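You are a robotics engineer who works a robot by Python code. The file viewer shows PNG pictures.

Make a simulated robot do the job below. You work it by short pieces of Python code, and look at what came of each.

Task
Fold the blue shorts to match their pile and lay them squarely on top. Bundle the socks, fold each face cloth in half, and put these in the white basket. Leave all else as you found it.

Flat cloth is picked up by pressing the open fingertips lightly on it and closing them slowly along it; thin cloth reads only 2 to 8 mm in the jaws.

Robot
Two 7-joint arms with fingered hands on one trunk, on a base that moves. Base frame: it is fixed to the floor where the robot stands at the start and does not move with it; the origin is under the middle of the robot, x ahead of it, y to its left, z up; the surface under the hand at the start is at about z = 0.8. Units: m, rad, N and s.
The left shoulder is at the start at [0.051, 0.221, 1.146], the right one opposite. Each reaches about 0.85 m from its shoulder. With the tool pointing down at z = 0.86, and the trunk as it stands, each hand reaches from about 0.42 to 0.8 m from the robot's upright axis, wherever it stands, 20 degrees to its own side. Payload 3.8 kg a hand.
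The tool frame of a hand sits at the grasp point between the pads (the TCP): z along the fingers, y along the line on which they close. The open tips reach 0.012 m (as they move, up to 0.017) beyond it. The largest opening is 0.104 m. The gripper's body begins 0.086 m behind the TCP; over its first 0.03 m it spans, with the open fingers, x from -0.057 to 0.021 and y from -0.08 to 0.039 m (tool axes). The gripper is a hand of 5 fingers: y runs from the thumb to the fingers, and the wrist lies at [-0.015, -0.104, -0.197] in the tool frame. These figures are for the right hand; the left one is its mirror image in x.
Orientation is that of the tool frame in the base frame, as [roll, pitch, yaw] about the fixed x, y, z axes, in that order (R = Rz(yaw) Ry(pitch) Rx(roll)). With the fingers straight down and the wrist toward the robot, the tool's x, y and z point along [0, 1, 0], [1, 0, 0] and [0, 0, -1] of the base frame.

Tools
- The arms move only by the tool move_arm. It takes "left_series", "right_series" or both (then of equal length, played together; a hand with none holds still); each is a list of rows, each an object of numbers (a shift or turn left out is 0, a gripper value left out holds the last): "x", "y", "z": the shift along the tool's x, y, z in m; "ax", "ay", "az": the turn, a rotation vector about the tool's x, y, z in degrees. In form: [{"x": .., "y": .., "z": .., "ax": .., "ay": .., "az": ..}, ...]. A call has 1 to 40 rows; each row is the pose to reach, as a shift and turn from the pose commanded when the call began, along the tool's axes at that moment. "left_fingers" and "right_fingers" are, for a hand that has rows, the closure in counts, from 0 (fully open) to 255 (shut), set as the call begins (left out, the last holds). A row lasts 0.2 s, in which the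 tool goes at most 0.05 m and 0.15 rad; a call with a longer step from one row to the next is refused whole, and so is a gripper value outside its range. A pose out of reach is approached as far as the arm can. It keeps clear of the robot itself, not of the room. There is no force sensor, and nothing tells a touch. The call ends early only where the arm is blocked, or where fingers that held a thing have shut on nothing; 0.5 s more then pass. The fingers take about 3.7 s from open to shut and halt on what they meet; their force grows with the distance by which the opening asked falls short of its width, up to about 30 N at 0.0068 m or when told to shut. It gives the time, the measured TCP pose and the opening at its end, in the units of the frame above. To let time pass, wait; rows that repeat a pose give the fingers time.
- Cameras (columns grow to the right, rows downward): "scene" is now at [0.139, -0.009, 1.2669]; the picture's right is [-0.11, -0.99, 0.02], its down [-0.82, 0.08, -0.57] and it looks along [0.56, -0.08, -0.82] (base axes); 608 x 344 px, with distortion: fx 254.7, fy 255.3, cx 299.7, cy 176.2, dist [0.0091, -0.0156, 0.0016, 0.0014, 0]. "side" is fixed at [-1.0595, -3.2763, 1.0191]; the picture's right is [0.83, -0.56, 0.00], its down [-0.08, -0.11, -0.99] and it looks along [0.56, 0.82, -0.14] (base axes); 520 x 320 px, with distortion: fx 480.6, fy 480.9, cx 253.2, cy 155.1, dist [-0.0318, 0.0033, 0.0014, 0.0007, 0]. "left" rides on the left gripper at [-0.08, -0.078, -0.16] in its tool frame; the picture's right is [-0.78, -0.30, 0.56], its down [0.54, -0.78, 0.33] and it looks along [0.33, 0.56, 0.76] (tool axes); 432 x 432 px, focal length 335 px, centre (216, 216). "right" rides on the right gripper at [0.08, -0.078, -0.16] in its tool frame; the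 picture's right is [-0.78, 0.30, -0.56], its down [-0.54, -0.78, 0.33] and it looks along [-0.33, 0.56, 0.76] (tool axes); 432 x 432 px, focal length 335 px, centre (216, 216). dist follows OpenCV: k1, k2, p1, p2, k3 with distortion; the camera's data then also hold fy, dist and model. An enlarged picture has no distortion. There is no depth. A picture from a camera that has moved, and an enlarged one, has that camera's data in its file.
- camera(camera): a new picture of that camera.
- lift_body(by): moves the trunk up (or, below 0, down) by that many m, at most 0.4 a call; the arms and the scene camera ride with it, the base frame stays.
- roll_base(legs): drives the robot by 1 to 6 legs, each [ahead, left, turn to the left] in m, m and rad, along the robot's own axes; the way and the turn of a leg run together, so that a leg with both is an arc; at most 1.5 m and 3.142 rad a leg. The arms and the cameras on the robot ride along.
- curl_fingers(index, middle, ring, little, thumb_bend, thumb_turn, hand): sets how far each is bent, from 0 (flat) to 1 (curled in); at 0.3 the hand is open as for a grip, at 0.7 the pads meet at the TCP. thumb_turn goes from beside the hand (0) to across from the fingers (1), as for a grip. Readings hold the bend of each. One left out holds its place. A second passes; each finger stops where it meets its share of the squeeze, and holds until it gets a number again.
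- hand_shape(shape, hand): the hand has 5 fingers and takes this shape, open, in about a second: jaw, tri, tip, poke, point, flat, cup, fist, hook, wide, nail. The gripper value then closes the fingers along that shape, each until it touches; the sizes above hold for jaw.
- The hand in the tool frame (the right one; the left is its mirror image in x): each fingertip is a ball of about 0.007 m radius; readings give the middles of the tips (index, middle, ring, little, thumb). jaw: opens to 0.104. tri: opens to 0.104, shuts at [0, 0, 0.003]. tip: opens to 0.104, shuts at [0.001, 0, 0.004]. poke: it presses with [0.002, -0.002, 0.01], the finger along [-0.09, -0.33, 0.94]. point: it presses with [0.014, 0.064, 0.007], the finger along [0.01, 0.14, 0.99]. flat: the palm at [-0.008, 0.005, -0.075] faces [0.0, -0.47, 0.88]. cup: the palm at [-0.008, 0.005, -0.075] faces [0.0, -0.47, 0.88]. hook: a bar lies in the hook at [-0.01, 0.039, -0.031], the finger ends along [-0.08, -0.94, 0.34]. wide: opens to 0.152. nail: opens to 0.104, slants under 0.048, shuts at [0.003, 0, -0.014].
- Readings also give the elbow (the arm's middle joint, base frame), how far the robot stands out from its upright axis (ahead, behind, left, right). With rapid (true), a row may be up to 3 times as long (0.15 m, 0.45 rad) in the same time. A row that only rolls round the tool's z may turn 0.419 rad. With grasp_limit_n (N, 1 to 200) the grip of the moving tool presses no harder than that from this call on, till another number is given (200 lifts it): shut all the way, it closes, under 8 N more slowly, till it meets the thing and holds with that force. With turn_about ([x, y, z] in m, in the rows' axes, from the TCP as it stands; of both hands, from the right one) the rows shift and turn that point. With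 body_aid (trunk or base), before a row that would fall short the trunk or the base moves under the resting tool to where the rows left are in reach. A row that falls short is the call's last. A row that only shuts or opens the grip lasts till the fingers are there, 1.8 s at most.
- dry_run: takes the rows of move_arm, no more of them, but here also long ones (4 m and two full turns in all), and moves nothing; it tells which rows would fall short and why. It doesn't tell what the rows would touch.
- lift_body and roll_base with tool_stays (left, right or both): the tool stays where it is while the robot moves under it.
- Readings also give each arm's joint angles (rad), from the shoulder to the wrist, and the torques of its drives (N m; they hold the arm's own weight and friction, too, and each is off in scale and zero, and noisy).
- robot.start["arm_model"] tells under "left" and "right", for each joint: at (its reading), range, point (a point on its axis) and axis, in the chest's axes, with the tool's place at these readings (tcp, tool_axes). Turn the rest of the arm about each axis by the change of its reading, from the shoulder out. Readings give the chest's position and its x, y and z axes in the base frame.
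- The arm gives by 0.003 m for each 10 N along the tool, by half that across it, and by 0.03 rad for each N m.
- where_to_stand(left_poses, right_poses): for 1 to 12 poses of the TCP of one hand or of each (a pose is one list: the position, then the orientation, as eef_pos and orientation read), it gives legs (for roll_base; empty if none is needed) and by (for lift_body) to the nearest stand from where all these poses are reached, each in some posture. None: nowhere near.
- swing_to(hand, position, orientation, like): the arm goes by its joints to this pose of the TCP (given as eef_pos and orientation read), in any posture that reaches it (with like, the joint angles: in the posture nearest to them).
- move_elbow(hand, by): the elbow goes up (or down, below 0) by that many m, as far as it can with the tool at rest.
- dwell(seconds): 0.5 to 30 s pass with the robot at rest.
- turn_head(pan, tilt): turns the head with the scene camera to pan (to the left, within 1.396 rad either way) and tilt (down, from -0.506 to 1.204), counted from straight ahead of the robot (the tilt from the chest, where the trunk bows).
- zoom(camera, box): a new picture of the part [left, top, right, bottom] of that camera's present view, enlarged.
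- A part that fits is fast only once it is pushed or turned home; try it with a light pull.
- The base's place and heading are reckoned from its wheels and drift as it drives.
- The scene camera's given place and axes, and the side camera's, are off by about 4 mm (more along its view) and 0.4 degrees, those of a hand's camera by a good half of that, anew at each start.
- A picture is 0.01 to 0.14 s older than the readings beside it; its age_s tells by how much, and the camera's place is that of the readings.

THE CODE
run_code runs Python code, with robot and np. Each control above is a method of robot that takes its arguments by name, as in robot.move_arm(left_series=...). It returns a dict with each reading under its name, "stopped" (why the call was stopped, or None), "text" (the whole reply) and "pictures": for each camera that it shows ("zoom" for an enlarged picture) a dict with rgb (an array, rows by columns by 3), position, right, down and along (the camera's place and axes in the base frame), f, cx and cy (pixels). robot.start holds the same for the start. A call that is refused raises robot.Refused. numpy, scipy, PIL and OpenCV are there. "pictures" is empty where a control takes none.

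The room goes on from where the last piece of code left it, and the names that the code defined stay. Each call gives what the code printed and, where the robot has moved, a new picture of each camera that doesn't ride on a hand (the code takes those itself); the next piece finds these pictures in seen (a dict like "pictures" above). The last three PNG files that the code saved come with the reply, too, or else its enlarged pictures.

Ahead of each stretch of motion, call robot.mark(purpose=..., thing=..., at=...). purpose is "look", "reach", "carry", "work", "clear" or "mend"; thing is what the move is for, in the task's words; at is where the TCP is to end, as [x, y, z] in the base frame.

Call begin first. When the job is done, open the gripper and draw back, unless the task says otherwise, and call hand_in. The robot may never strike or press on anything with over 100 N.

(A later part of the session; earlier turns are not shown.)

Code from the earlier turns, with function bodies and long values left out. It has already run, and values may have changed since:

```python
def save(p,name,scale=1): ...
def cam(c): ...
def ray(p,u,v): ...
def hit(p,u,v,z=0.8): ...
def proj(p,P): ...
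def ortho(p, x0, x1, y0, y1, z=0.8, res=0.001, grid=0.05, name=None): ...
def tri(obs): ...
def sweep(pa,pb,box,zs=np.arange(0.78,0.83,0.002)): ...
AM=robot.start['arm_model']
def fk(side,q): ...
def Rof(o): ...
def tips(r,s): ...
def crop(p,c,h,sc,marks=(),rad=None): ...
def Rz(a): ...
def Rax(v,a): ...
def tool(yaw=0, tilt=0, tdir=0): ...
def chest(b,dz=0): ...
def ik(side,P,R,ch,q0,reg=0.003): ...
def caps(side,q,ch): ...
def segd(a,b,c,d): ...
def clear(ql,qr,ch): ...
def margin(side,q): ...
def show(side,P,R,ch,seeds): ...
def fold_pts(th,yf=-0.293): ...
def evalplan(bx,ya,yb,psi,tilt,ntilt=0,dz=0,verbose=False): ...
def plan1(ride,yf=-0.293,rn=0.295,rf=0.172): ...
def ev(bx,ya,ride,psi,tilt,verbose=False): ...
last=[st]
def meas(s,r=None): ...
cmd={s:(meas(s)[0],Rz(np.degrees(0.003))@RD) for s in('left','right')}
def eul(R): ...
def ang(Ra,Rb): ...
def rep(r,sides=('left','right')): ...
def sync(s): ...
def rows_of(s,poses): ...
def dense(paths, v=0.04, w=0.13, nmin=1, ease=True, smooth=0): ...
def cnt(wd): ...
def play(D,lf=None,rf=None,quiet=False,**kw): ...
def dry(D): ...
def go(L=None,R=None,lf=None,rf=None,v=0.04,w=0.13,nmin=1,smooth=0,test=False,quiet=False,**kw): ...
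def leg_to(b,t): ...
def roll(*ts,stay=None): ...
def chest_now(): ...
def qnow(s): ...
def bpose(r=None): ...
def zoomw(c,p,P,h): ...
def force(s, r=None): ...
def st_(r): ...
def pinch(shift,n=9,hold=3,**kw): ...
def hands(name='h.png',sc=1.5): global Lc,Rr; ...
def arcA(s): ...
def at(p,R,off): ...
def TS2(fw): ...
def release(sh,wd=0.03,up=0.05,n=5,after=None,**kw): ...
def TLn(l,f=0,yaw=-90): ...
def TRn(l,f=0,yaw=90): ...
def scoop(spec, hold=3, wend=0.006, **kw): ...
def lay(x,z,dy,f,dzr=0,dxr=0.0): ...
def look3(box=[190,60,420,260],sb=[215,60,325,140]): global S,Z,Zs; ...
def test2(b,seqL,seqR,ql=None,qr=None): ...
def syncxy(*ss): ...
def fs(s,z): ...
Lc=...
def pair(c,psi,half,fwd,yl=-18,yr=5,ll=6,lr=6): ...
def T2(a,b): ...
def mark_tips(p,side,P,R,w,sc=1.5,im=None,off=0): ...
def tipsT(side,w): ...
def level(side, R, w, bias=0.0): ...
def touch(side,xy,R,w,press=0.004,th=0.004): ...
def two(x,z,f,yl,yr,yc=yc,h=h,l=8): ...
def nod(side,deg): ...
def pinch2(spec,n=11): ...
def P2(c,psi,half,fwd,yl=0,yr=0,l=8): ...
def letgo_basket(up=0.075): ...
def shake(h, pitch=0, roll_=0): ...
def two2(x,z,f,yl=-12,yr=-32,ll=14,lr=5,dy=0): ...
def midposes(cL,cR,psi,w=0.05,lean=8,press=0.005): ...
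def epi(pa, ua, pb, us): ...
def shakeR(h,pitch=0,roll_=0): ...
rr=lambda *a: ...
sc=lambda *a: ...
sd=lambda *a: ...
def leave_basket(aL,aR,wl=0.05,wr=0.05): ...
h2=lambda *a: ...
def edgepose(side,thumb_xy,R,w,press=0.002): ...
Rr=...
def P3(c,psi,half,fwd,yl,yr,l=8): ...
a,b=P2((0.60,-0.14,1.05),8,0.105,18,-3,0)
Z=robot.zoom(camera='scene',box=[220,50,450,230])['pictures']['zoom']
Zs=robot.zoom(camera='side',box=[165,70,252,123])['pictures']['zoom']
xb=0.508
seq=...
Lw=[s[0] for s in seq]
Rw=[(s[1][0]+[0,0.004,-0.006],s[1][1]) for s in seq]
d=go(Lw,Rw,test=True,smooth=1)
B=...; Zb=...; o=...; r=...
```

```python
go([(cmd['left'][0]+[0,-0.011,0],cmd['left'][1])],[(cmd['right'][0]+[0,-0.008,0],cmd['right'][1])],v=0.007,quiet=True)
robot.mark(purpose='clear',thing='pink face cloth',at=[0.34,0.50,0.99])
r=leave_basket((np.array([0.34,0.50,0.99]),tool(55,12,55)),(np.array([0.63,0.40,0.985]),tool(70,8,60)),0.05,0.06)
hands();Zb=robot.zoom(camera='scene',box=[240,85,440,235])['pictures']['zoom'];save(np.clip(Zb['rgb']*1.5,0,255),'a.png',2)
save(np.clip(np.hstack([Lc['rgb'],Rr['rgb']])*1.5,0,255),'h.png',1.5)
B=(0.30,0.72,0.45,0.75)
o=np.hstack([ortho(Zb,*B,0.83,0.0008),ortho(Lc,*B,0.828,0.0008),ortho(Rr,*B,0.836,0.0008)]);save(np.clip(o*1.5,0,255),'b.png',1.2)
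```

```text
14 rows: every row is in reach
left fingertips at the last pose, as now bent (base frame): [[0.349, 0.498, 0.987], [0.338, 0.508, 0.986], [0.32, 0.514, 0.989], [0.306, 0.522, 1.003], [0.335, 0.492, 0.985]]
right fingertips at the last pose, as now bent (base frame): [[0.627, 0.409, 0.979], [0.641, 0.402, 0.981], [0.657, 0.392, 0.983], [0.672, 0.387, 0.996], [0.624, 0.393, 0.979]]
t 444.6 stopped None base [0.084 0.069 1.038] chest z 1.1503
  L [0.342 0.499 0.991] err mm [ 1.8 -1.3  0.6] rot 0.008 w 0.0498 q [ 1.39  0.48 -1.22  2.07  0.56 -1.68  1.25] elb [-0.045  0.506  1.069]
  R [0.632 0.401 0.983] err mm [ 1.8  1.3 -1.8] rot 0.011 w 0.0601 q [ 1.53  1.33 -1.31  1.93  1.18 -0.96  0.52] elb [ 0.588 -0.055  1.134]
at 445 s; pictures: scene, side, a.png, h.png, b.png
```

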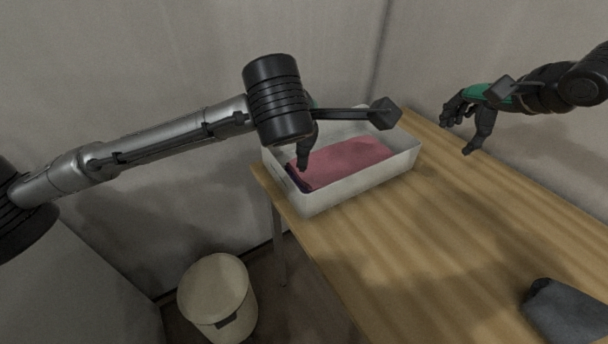

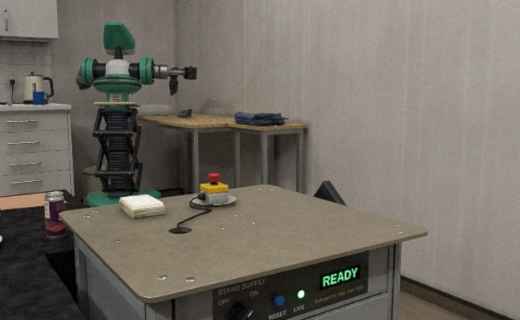

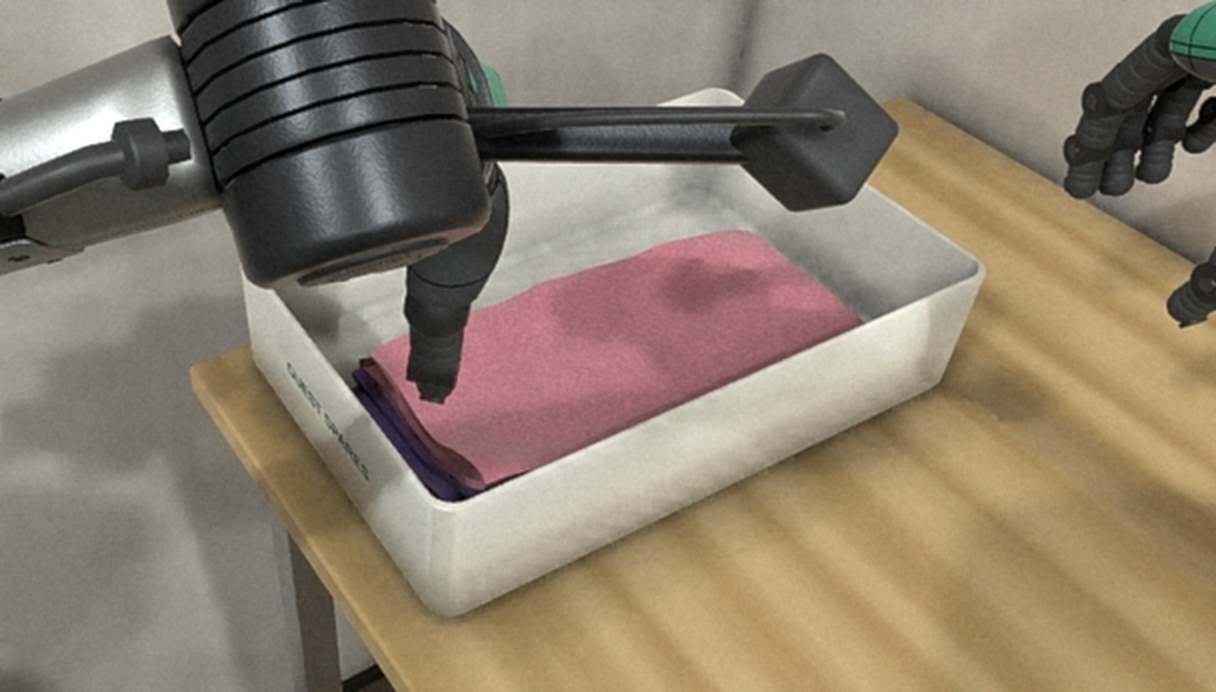

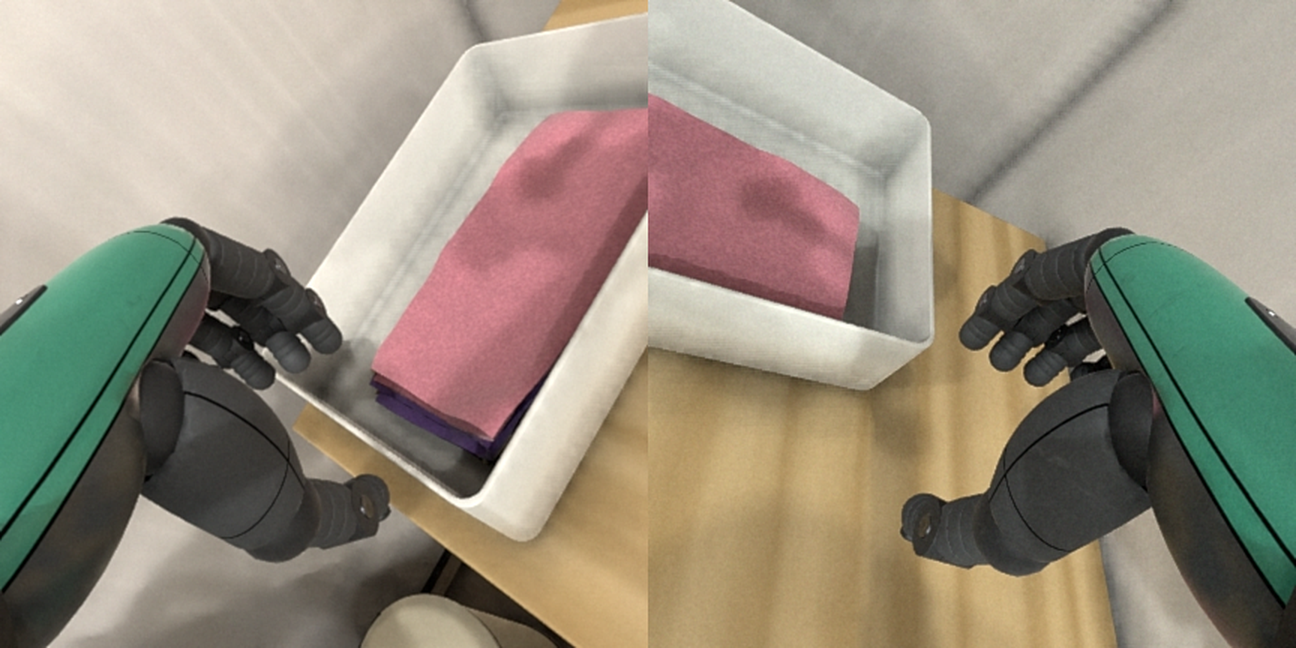

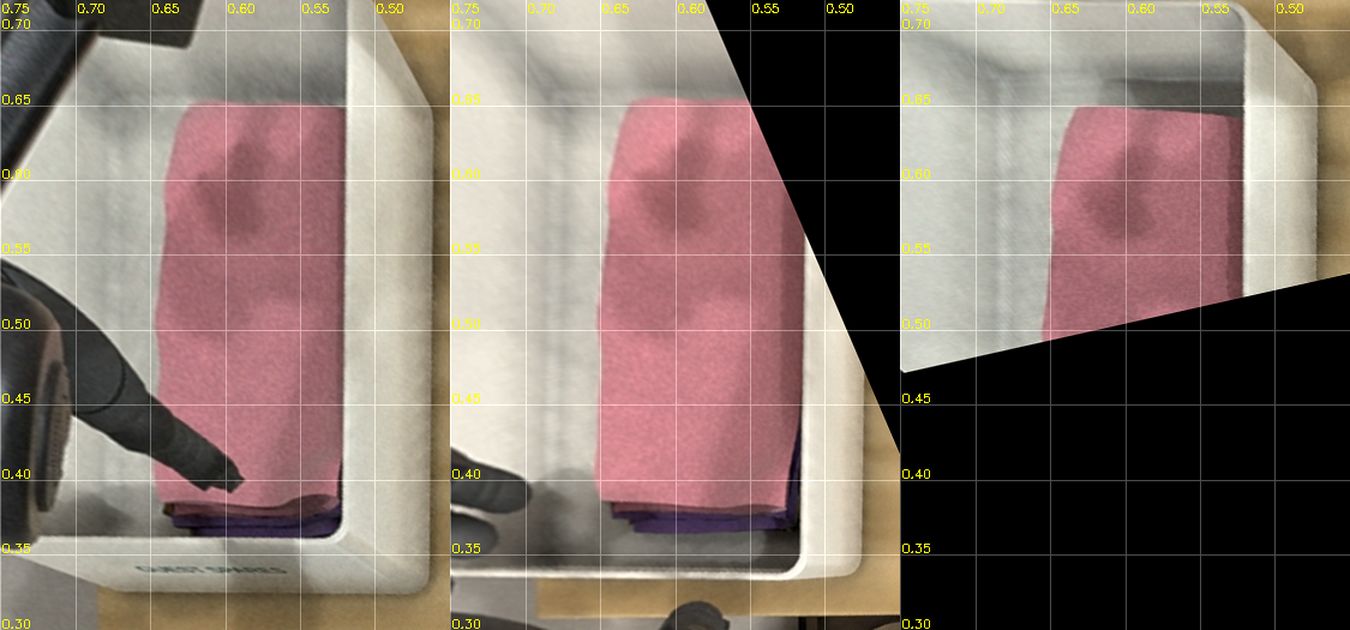

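```python
print('pink far right corner',T2((545,116),(857,206)))
print('pink near left',tri([(Lc,492/1.5,437/1.5),(Zb,484/2,482/2)]),'far left',tri([(Lc,373/1.5,368/1.5),(Zb,372/2,350/2)]))
Zk=robot.zoom(camera='scene',box=[500,262,608,344])['pictures']['zoom'];save(np.clip(Zk['rgb']*2.0,0,255),'a.png',2)
Zs=robot.zoom(camera='side',box=[140,85,227,138])['pictures']['zoom'];save(np.clip(Zs['rgb']*1.8,0,255),'s.png',2.5)
ch=chest(bpose());q=np.array(last[0]['right_joint angles'])
for P,R in [((0.62,0.25,0.97),tool(30)),((0.61,0.10,0.94),tool(-5)),((0.61,0.085,0.82),tool(-8)),((0.61,0.085,0.95),tool(0)),((0.58,0.4,1.0),tool(60,15,60)),((0.54,0.66,0.95),tool(88,32,88)),((0.54,0.655,0.855),tool(88,24,88))]:
    q,e=ik('right',P,R,ch,q);print(P,q.round(2),round(e,4),caps('right',q,ch)[0][1].round(3),clear(np.array(last[0]['left_joint angles']),q,ch))
```

```text
pink far right corner (array([0.647, 0.63 , 0.834]), 0.003)
pink near left (array([0.38 , 0.516, 0.846]), [np.float64(0.0010972593674514603), np.float64(0.001097259367451631)]) far left (array([0.386, 0.641, 0.833]), [np.float64(0.00023602985459950798), np.float64(0.00023602985459940327)])
(0.62, 0.25, 0.97) [ 1.52  1.65 -1.31  2.33  1.02 -1.38  1.24] 0.0 [ 0.556 -0.144  1.152] (np.float64(0.13), np.float64(0.163))
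(0.61, 0.1, 0.94) [ 1.99  1.99 -1.81  2.48  0.92 -1.71  1.56] 0.0261 [ 0.495 -0.216  1.114] (np.float64(0.221), np.float64(0.163))
(0.61, 0.085, 0.82) [ 1.83  2.02 -2.2   2.48  0.47 -1.45  1.85] 0.0027 [ 0.483 -0.227  1.116] (np.float64(0.259), np.float64(0.163))
(0.61, 0.085, 0.95) [ 2.46  2.18 -2.09  2.48  0.83 -1.84  1.22] 0.0323 [ 0.469 -0.213  1.035] (np.float64(0.234), np.float64(0.163))
(0.58, 0.4, 1.0) [ 2.54  1.25 -2.41  2.19  0.91 -0.88  1.18] 0.0 [ 0.58  -0.059  1.212] (np.float64(0.053), np.float64(0.163))
(0.54, 0.66, 0.95) [ 1.86  0.57 -2.06  1.27  0.38 -0.12  1.49] 0.0001 [0.549 0.155 1.169] (np.float64(0.06), np.float64(0.163))
(0.54, 0.655, 0.855) [ 1.76  0.44 -2.19  1.1   0.44 -0.05  1.51] 0.0 [0.528 0.186 1.142] (np.float64(0.065), np.float64(0.163))
at 445 s; pictures: a.png, s.png
```

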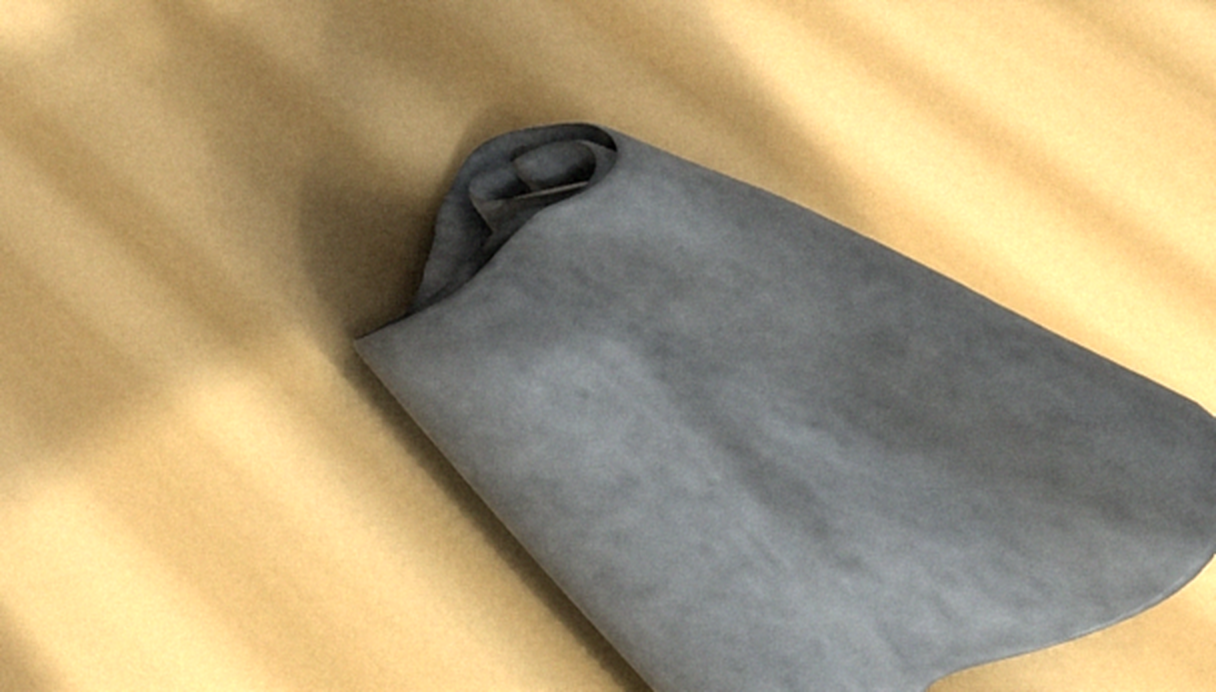

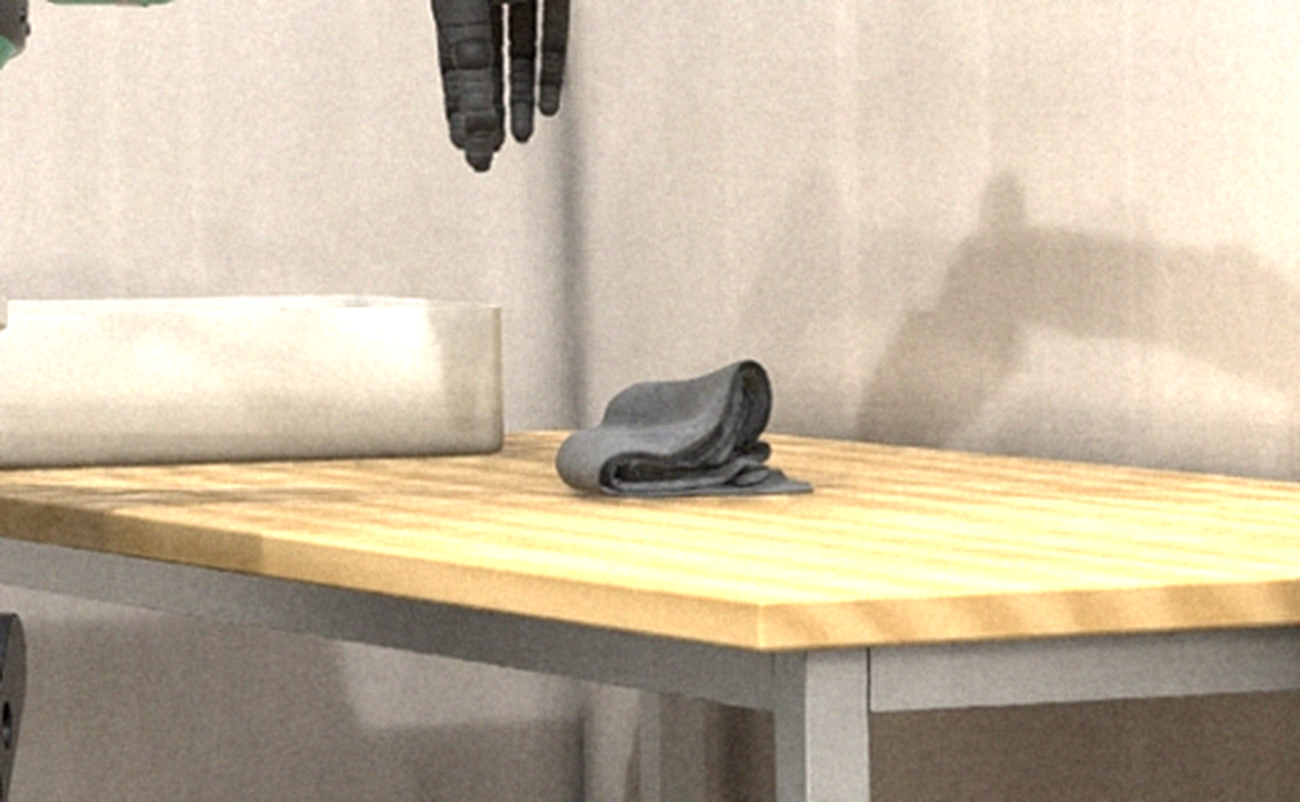

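```python
import inspect
p=cam('scene'); save(p,'s.png',2)
hands()
print(cmd)
```

```text
{'left': (array([0.34, 0.5 , 0.99]), array([[-0.819,  0.561,  0.119],
       [ 0.574,  0.801,  0.17 ],
       [ 0.   ,  0.208, -0.978]])), 'right': (array([0.63 , 0.4  , 0.985]), array([[-0.939,  0.337,  0.07 ],
       [ 0.343,  0.931,  0.121],
       [-0.024,  0.137, -0.99 ]]))}
at 445 s; pictures: s.png, h.png
```

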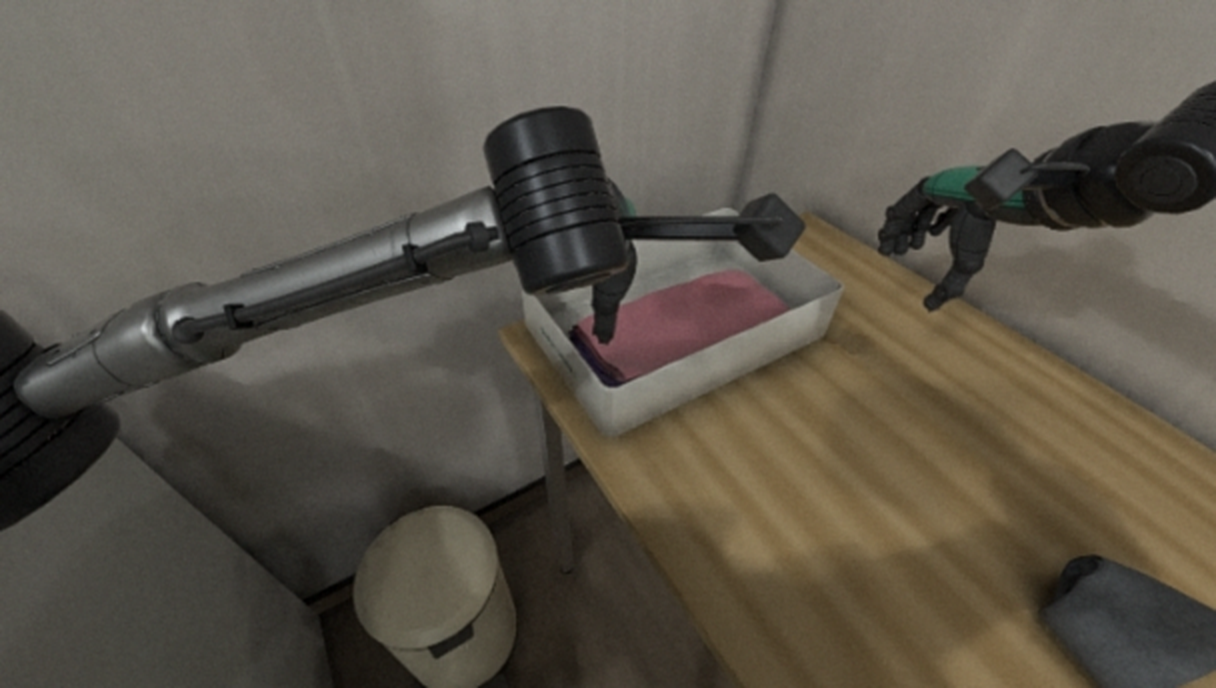

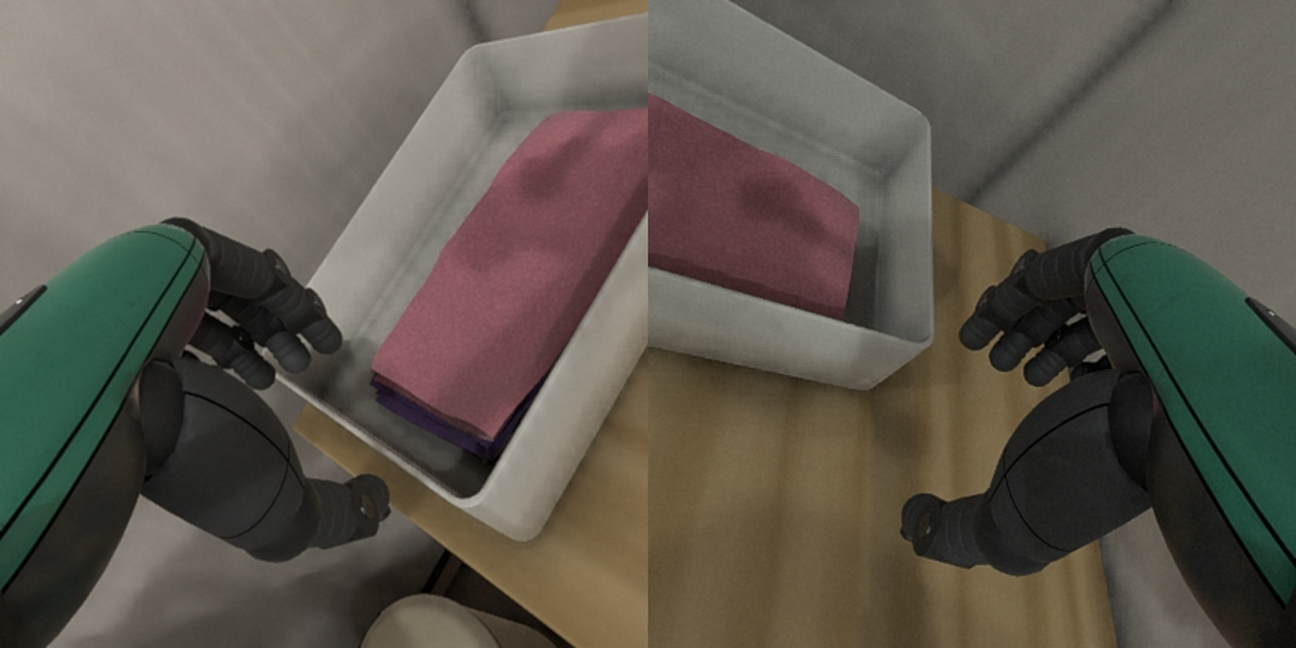

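```python
r=last[0]
ql0=np.array(r['left_joint angles']);qr0=np.array(r['right_joint angles'])
print(ql0,qr0,bpose(), r['chest position'])
print(np.array(AM['right']['range']).round(2));print(np.array(AM['left']['range']).round(2))
def seqik(side,b,seq,q0):
    ch=chest([b[0],b[1],np.radians(b[2])]);q=q0.copy();out=[]
    for P,R in seq:
        q,e=ik(side,P,R,ch,q);pts=fk(side,q)[2]
        el=ch[0]+ch[1]@pts[3]
        out.append((q.round(2),round(e,3),el.round(2)))
    return out
for side,q0 in (('right',qr0),('left',ql0)):
  for h in (30,40,48,59.5):
    print(side,h)
    seq=[((0.61,0.15,0.95),tool(10,0,0)),((0.61,0.085,0.90),tool(-5,0,0)),((0.61,0.085,0.818),tool(-5,0,0)),((0.58,0.35,0.99),tool(40,10,60)),((0.54,0.62,0.97),tool(85,25,85)),((0.54,0.655,0.855),tool(85,25,85))]
    for o in seqik(side,(0.084,0.069,h),seq,q0): print('   ',*o)
```

```text
[ 1.393  0.483 -1.216  2.07   0.56  -1.677  1.253] [ 1.529  1.326 -1.309  1.929  1.182 -0.955  0.517] [0.084 0.069 1.038] [0.0898, 0.079, 1.1503]
[[-1.15  2.97]
 [-0.4   2.57]
 [-2.57  2.57]
 [ 0.03  2.51]
 [-2.86  2.86]
 [-2.01  2.01]
 [-3.    3.  ]]
[[-1.15  2.97]
 [-0.4   2.57]
 [-2.57  2.57]
 [ 0.03  2.51]
 [-2.86  2.86]
 [-2.01  2.01]
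 [-3.    3.  ]]
right 30
    [ 1.53  1.02 -1.36  2.16  0.87 -1.59  1.44] 0.0 [ 0.51 -0.21  1.12]
    [ 1.42  1.16 -1.42  2.25  0.76 -1.63  1.68] 0.0 [ 0.49 -0.25  1.11]
    [ 1.29  1.12 -1.53  2.16  0.58 -1.5   1.77] 0.0 [ 0.49 -0.24  1.08]
    [ 1.59  0.56 -1.38  1.83  0.81 -1.29  1.15] 0.0 [ 0.53 -0.08  1.12]
    [ 1.56 -0.32 -1.28  0.44  1.6  -0.54 -0.45] 0.0 [0.41 0.14 1.11]
    [ 1.42 -0.37 -1.57  0.34  2.   -0.28 -0.71] 0.041 [0.39 0.14 1.07]
right 40
    [ 1.5   1.31 -1.35  2.31  0.9  -1.58  1.5 ] 0.0 [ 0.52 -0.21  1.13]
    [ 1.4   1.46 -1.42  2.39  0.79 -1.59  1.74] 0.0 [ 0.5  -0.25  1.13]
    [ 1.26  1.39 -1.55  2.3   0.58 -1.46  1.86] 0.0 [ 0.5  -0.24  1.11]
    [ 1.57  0.82 -1.35  2.    0.8  -1.34  1.21] 0.0 [ 0.56 -0.08  1.12]
    [ 1.58  0.12 -1.46  0.94  1.36 -0.49  0.07] 0.0 [0.49 0.12 1.11]
    [ 1.4  -0.34 -1.08  0.13  1.74 -0.4  -0.91] 0.007 [0.39 0.19 1.08]
right 48
    [ 1.49  1.56 -1.34  2.42  0.93 -1.55  1.53] 0.0 [ 0.52 -0.21  1.15]
    [ 1.41  1.71 -1.47  2.48  0.8  -1.53  1.78] 0.001 [ 0.49 -0.24  1.15]
    [ 1.27  1.62 -1.62  2.39  0.56 -1.41  1.93] 0.0 [ 0.51 -0.23  1.14]
    [ 1.57  1.05 -1.35  2.13  0.82 -1.36  1.27] 0.0 [ 0.57 -0.07  1.13]
    [ 1.6   0.38 -1.5   1.18  1.18 -0.49  0.32] 0.0 [0.53 0.11 1.11]
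    [ 1.44  0.14 -1.57  0.75  1.44 -0.27 -0.04] 0.0 [0.48 0.16 1.07]
right 59.5
    [ 1.78  1.9  -1.61  2.48  0.97 -1.54  1.44] 0.015 [ 0.51 -0.2   1.14]
    [ 2.14  2.11 -2.09  2.48  0.73 -1.66  1.49] 0.028 [ 0.47 -0.23  1.08]
    [ 2.05  2.14 -2.37  2.48  0.4  -1.46  1.67] 0.003 [ 0.46 -0.24  1.08]
    [ 2.41  1.35 -2.23  2.29  0.91 -1.23  1.43] 0.0 [ 0.58 -0.07  1.19]
    [ 2.09  0.61 -2.26  1.45  0.87 -0.21  1.18] 0.0 [0.55 0.13 1.22]
    [ 1.67  0.49 -2.02  1.14  0.56 -0.16  1.26] 0.0 [0.54 0.18 1.12]
left 30
    [ 1.44 -0.08 -1.3   1.43  0.69 -1.49  1.04] 0.0 [0.29 0.38 1.08]
    [ 1.38 -0.17 -1.38  1.34  0.7  -1.29  0.87] 0.0 [0.29 0.35 1.06]
    [ 1.26 -0.17 -1.48  1.26  0.61 -1.15  0.9 ] 0.0 [0.28 0.35 1.03]
    [ 1.48  0.29 -1.25  1.69  0.54 -1.75  1.29] 0.0 [0.23 0.48 1.09]
    [ 1.46  0.5  -1.31  1.37  0.23 -1.81  1.6 ] 0.0 [0.19 0.52 1.08]
    [ 1.31  0.46 -1.38  1.16  0.16 -1.57  1.73] 0.0 [0.19 0.5  1.04]
left 40
    [ 1.46 -0.3  -1.32  1.25  0.71 -1.4   0.94] 0.0 [0.26 0.35 1.09]
    [ 1.55 -0.37 -1.57  1.16  0.93 -1.1   0.87] 0.002 [0.26 0.33 1.1 ]
    [ 1.27 -0.37 -1.54  1.09  0.67 -1.05  0.8 ] 0.005 [0.25 0.32 1.03]
    [ 1.53  0.06 -1.31  1.5   0.56 -1.65  1.24] 0.0 [0.21 0.45 1.1 ]
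    [ 1.52  0.2  -1.39  1.11  0.26 -1.69  1.58] 0.0 [0.18 0.48 1.1 ]
    [ 1.38  0.14 -1.46  0.85  0.18 -1.44  1.69] 0.0 [0.19 0.46 1.05]
left 48
    [ 1.86 -0.37 -1.71  1.18  1.21 -1.07  1.11] 0.034 [0.23 0.36 1.18]
    [ 1.62 -0.37 -1.67  1.16  1.04 -1.04  0.93] 0.083 [0.23 0.36 1.12]
    [ 1.31 -0.37 -1.64  1.08  0.75 -1.03  0.84] 0.088 [0.21 0.34 1.04]
    [ 1.62 -0.11 -1.41  1.35  0.65 -1.52  1.24] 0.0 [0.19 0.43 1.12]
    [ 1.61 -0.05 -1.52  0.86  0.37 -1.55  1.59] 0.0 [0.18 0.44 1.12]
    [ 1.44 -0.23 -1.6   0.4   0.3  -1.22  1.65] 0.0 [0.2  0.39 1.07]
left 59.5
    [ 1.84 -0.37 -1.72  1.23  1.2  -1.03  1.15] 0.125 [0.17 0.38 1.18]
    [ 1.26 -0.37 -1.42  1.24  0.68 -1.23  0.76] 0.17 [0.15 0.36 1.03]
    [ 1.17 -0.37 -1.63  1.14  0.66 -1.09  0.77] 0.177 [0.15 0.35 1.01]
    [ 1.69 -0.37 -1.48  1.12  0.74 -1.37  1.18] 0.0 [0.17 0.38 1.14]
    [ 1.63 -0.37 -1.57  0.57  0.41 -1.35  1.54] 0.015 [0.17 0.38 1.12]
    [ 1.38 -0.37 -1.45  0.41  0.1  -1.12  1.61] 0.036 [0.16 0.37 1.06]
at 445 s; pictures: none, as the robot has not moved
```

```python
robot.mark(purpose='reach',thing='socks',at=[0.61,0.085,0.82])
r=roll((0.078,0.055,28))
p=cam('scene'); save(p,'s.png',2)
hands()
```

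```text
t 446.7 stopped None base [0.078 0.055 0.483] chest z 1.15
  L [0.524 0.284 0.991] err mm [ 0.8 -2.   0.7] rot 0.011 w 0.0498 q [ 1.39  0.48 -1.22  2.07  0.56 -1.68  1.25] elb [0.2   0.494 1.069]
  R [0.719 0.049 0.984] err mm [ 1.8 -0.  -1.5] rot 0.011 w 0.0601 q [ 1.53  1.33 -1.31  1.93  1.18 -0.96  0.52] elb [ 0.441 -0.317  1.134]
at 447 s; pictures: scene, side, s.png, h.png
```

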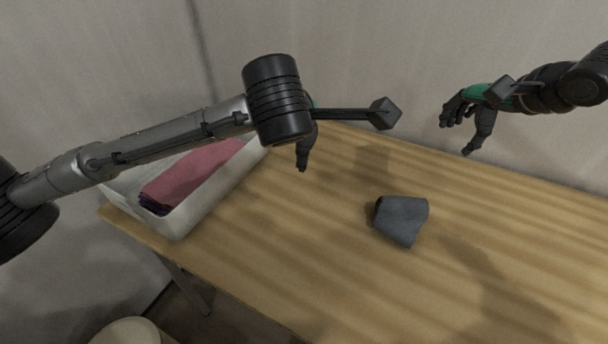

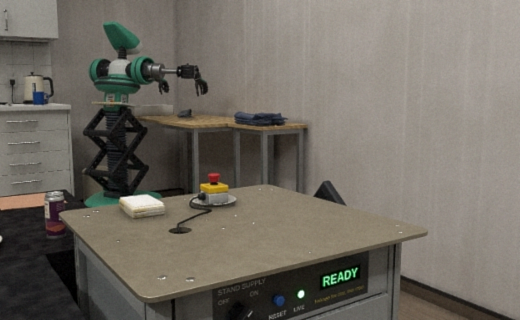

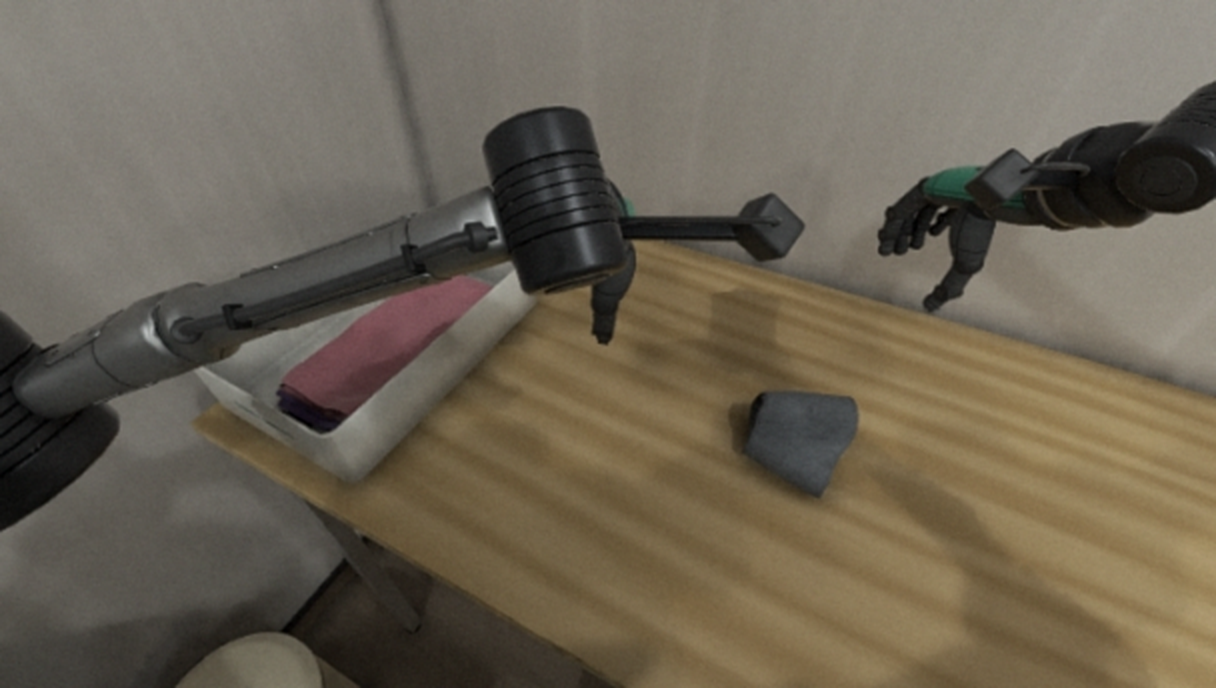

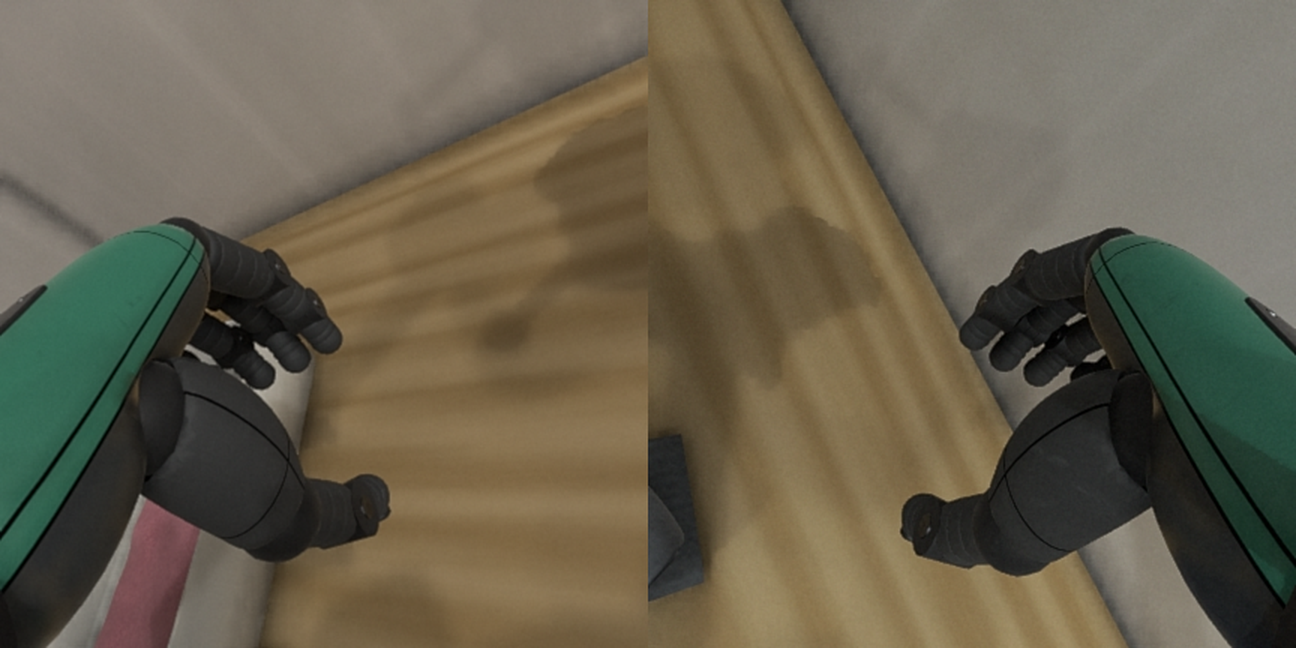

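```python
z=robot.zoom(camera='scene',box=[350,170,450,270])['pictures']['zoom']; save(z,'z.png',1.5)
zs=robot.zoom(camera='side',box=[160,95,210,135])['pictures']['zoom']; save(zs,'zs.png',1.5)
print(z['rgb'].shape)
for nm,uv in dict(tailA=(682/1.5-432,435/1.5),tailB=(703/1.5-432,583/1.5)).items(): print(nm,hit(Rr,*uv,0.81))
for uv in [(743/2,452/2),(820/2,497/2),(857/2,430/2)]: print(hit(p,*uv,0.81))
for uv in [(760/2,392/2),(855/2,398/2)]: print(hit(p,*uv,0.86))
for uv in [(363/2,455/2),(197/2,370/2)]: print('rim',hit(p,*uv,0.885))
print('base corner',hit(p,358/2,480/2,0.80))
```

```text
(346, 608, 3)
tailA [0.677 0.113 0.81 ]
tailB [0.659 0.035 0.81 ]
[0.559 0.132 0.81 ]
[0.543 0.048 0.81 ]
[0.647 0.028 0.81 ]
[0.604 0.137 0.86 ]
[0.643 0.046 0.86 ]
rim [0.34  0.435 0.885]
rim [0.334 0.67  0.885]
base corner [0.342 0.483 0.8  ]
at 447 s; pictures: z.png, zs.png
```

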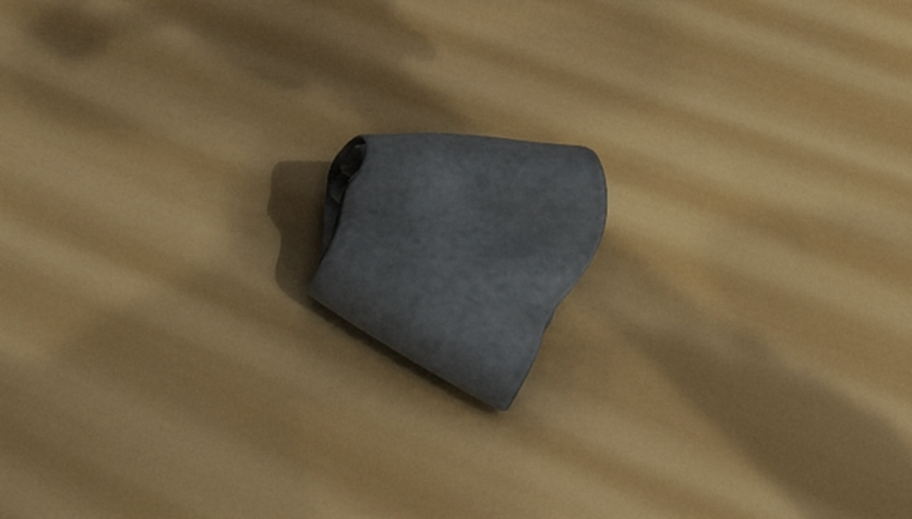

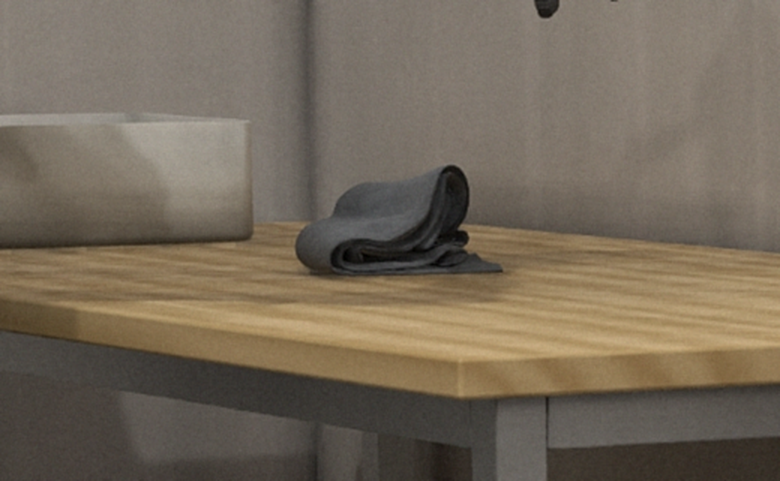

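```python
r=last[0];ql0=np.array(r['left_joint angles']);qr0=np.array(r['right_joint angles'])
b=bpose();b=(b[0],b[1],np.degrees(b[2]))
Lw=[((0.57,0.17,0.975),tool(5,5,10)),((0.598,0.085,0.905),tool(-11,0,0))]
Rw=[((0.63,-0.17,1.0),tool(10,6,0)),((0.52,-0.33,1.0),tool(-15,5,-20))]
test2(b,Lw,Rw,ql0,qr0)
d=go(Lw,Rw,test=True,smooth=1);print(d['text'][:400])
for w in (0.104,0.09,0.07,0.05,0.03): print(w,tipsT('left',w).round(4).tolist())
```

```text
(np.float64(0.07831584243098542), np.float64(0.055258377155818356), np.float64(27.677152331093215)) L [ 1.43  0.18 -1.26  1.77  0.69 -1.51  1.03] 0.0 R [ 1.54  2.07 -1.3   2.34  1.23 -1.    0.72] 0.0 [0.135 0.179]
   (np.float64(0.07831584243098542), np.float64(0.055258377155818356), np.float64(27.677152331093215)) L [ 1.38 -0.04 -1.36  1.45  0.77 -1.27  0.78] 0.0 R [ 2.18  2.54 -1.53  2.43  1.16 -1.48  0.53] 0.02 [0.207 0.163]
12 rows: every row is in reach
left fingertips at the last pose, as now bent (base frame): [[0.631, 0.071, 0.901], [0.635, 0.088, 0.901], [0.638, 0.104, 0.905], [0.642, 0.118, 0.917], [0.567, 0.089, 0.902]]
right fingertips at the last pose, as now bent (base frame): [[0.558, -0.334, 0.993], [0.554, -0.351, 0.993], [0.549, -0.366, 0.997], [0.547, -0.382, 1.009], [0.485, -0.321, 0.987]]
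every row is in reach
left fingertips at the last pose, as now bent (base frame): [[0.631, 0.071, 0.901], [0.635, 0.088, 0.901], [0.638, 0.104, 0.905], [0.642, 0.118, 0.917], [0.567, 0.089, 0.902]]
right fingertips at the last pose, as now bent (base frame): [[0.558, -0.334, 0.993], [0.554, -0.351, 0.993], [0.549, -0.366, 0.997], [0.547, -0.382, 1.009], [0.485, -0.321, 0.987]]
0.104 [[-0.0063, 0.0592, 0.004], [0.0112, 0.0592, 0.0043], [0.027, 0.0592, 0.0008], [0.0, -0.0592, 0.0029]]
0.09 [[-0.0063, 0.0522, 0.004], [0.0112, 0.0522, 0.0043], [0.027, 0.0522, 0.0008], [0.0, -0.0522, 0.0029]]
0.07 [[-0.0063, 0.0422, 0.004], [0.0112, 0.0422, 0.0043], [0.027, 0.0422, 0.0008], [0.0, -0.0422, 0.0029]]
0.05 [[-0.0063, 0.0322, 0.004], [0.0112, 0.0322, 0.0043], [0.027, 0.0322, 0.0008], [0.0, -0.0322, 0.0029]]
0.03 [[-0.0063, 0.0222, 0.004], [0.0112, 0.0222, 0.0043], [0.027, 0.0222, 0.0008], [0.0, -0.0222, 0.0029]]
at 447 s; pictures: scene, side
```

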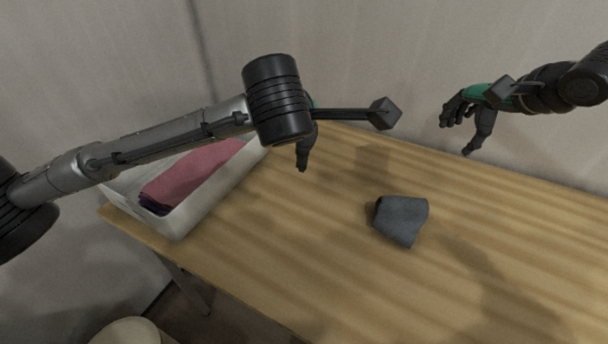

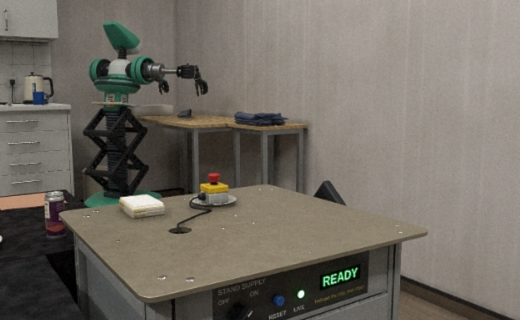

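```python
Rw=[((0.68,-0.10,0.99),tool(20,7,10)),((0.62,-0.22,0.99),tool(0,7,-10))]
test2(b,Lw,Rw,ql0,qr0)
robot.mark(purpose='reach',thing='socks',at=[0.598,0.085,0.905])
r=robot.hand_shape(shape='wide',hand='left');last[0]=r
print(r['left_gripper_width'],r['left_fingertips'])
r=go(Lw,Rw,lf=int(round(255*(1-0.128/0.152))),smooth=1)
print(r['left_gripper_width'],r['left_fingertips']);print(tips(r,'left').round(3))
hands()
z=robot.zoom(camera='scene',box=[320,130,480,270])['pictures']['zoom']; save(z,'z.png',1.5)
zs=robot.zoom(camera='side',box=[155,80,215,130])['pictures']['zoom']; save(zs,'zs.png',1.5)
```

```text
(np.float64(0.07831584243098542), np.float64(0.055258377155818356), np.float64(27.677152331093215)) L [ 1.43  0.18 -1.26  1.77  0.69 -1.51  1.03] 0.0 R [ 1.51  1.78 -1.3   2.18  1.18 -0.97  0.67] 0.0 [0.1   0.179]
   (np.float64(0.07831584243098542), np.float64(0.055258377155818356), np.float64(27.677152331093215)) L [ 1.38 -0.04 -1.36  1.45  0.77 -1.27  0.78] 0.0 R [ 1.52  2.2  -1.35  2.36  1.14 -0.98  0.83] 0.0 [0.119 0.163]
0.1502 [[-0.0062, 0.0819, -0.0146], [0.0114, 0.079, -0.0099], [0.0281, 0.0793, -0.0128], [0.0459, 0.0742, -0.0341], [-0.0001, -0.0832, -0.0146]]
t 449.9 stopped None base [0.079 0.054 0.484] chest z 1.1493
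  L [0.6   0.083 0.906] err mm [ 2.  -1.7  0.6] rot 0.011 w 0.1287 q [ 1.44 -0.05 -1.4   1.43  0.81 -1.25  0.81] elb [0.289 0.366 1.068]
  R [ 0.621 -0.22   0.985] err mm [ 1.  -0.2 -5. ] rot 0.014 w 0.0601 q [ 1.52  2.21 -1.36  2.36  1.14 -0.95  0.84] elb [ 0.214 -0.408  1.179]
0.1287 [[-0.0058, 0.0695, -0.0043], [0.0112, 0.0713, -0.0043], [0.0282, 0.072, -0.0062], [0.0431, 0.0689, -0.0276], [-0.0011, -0.072, -0.0051]]
[[0.667 0.065 0.909]
 [0.672 0.081 0.909]
 [0.676 0.098 0.911]
 [0.676 0.113 0.933]
 [0.529 0.095 0.911]]
at 450 s; pictures: scene, side, h.png, z.png, zs.png
```

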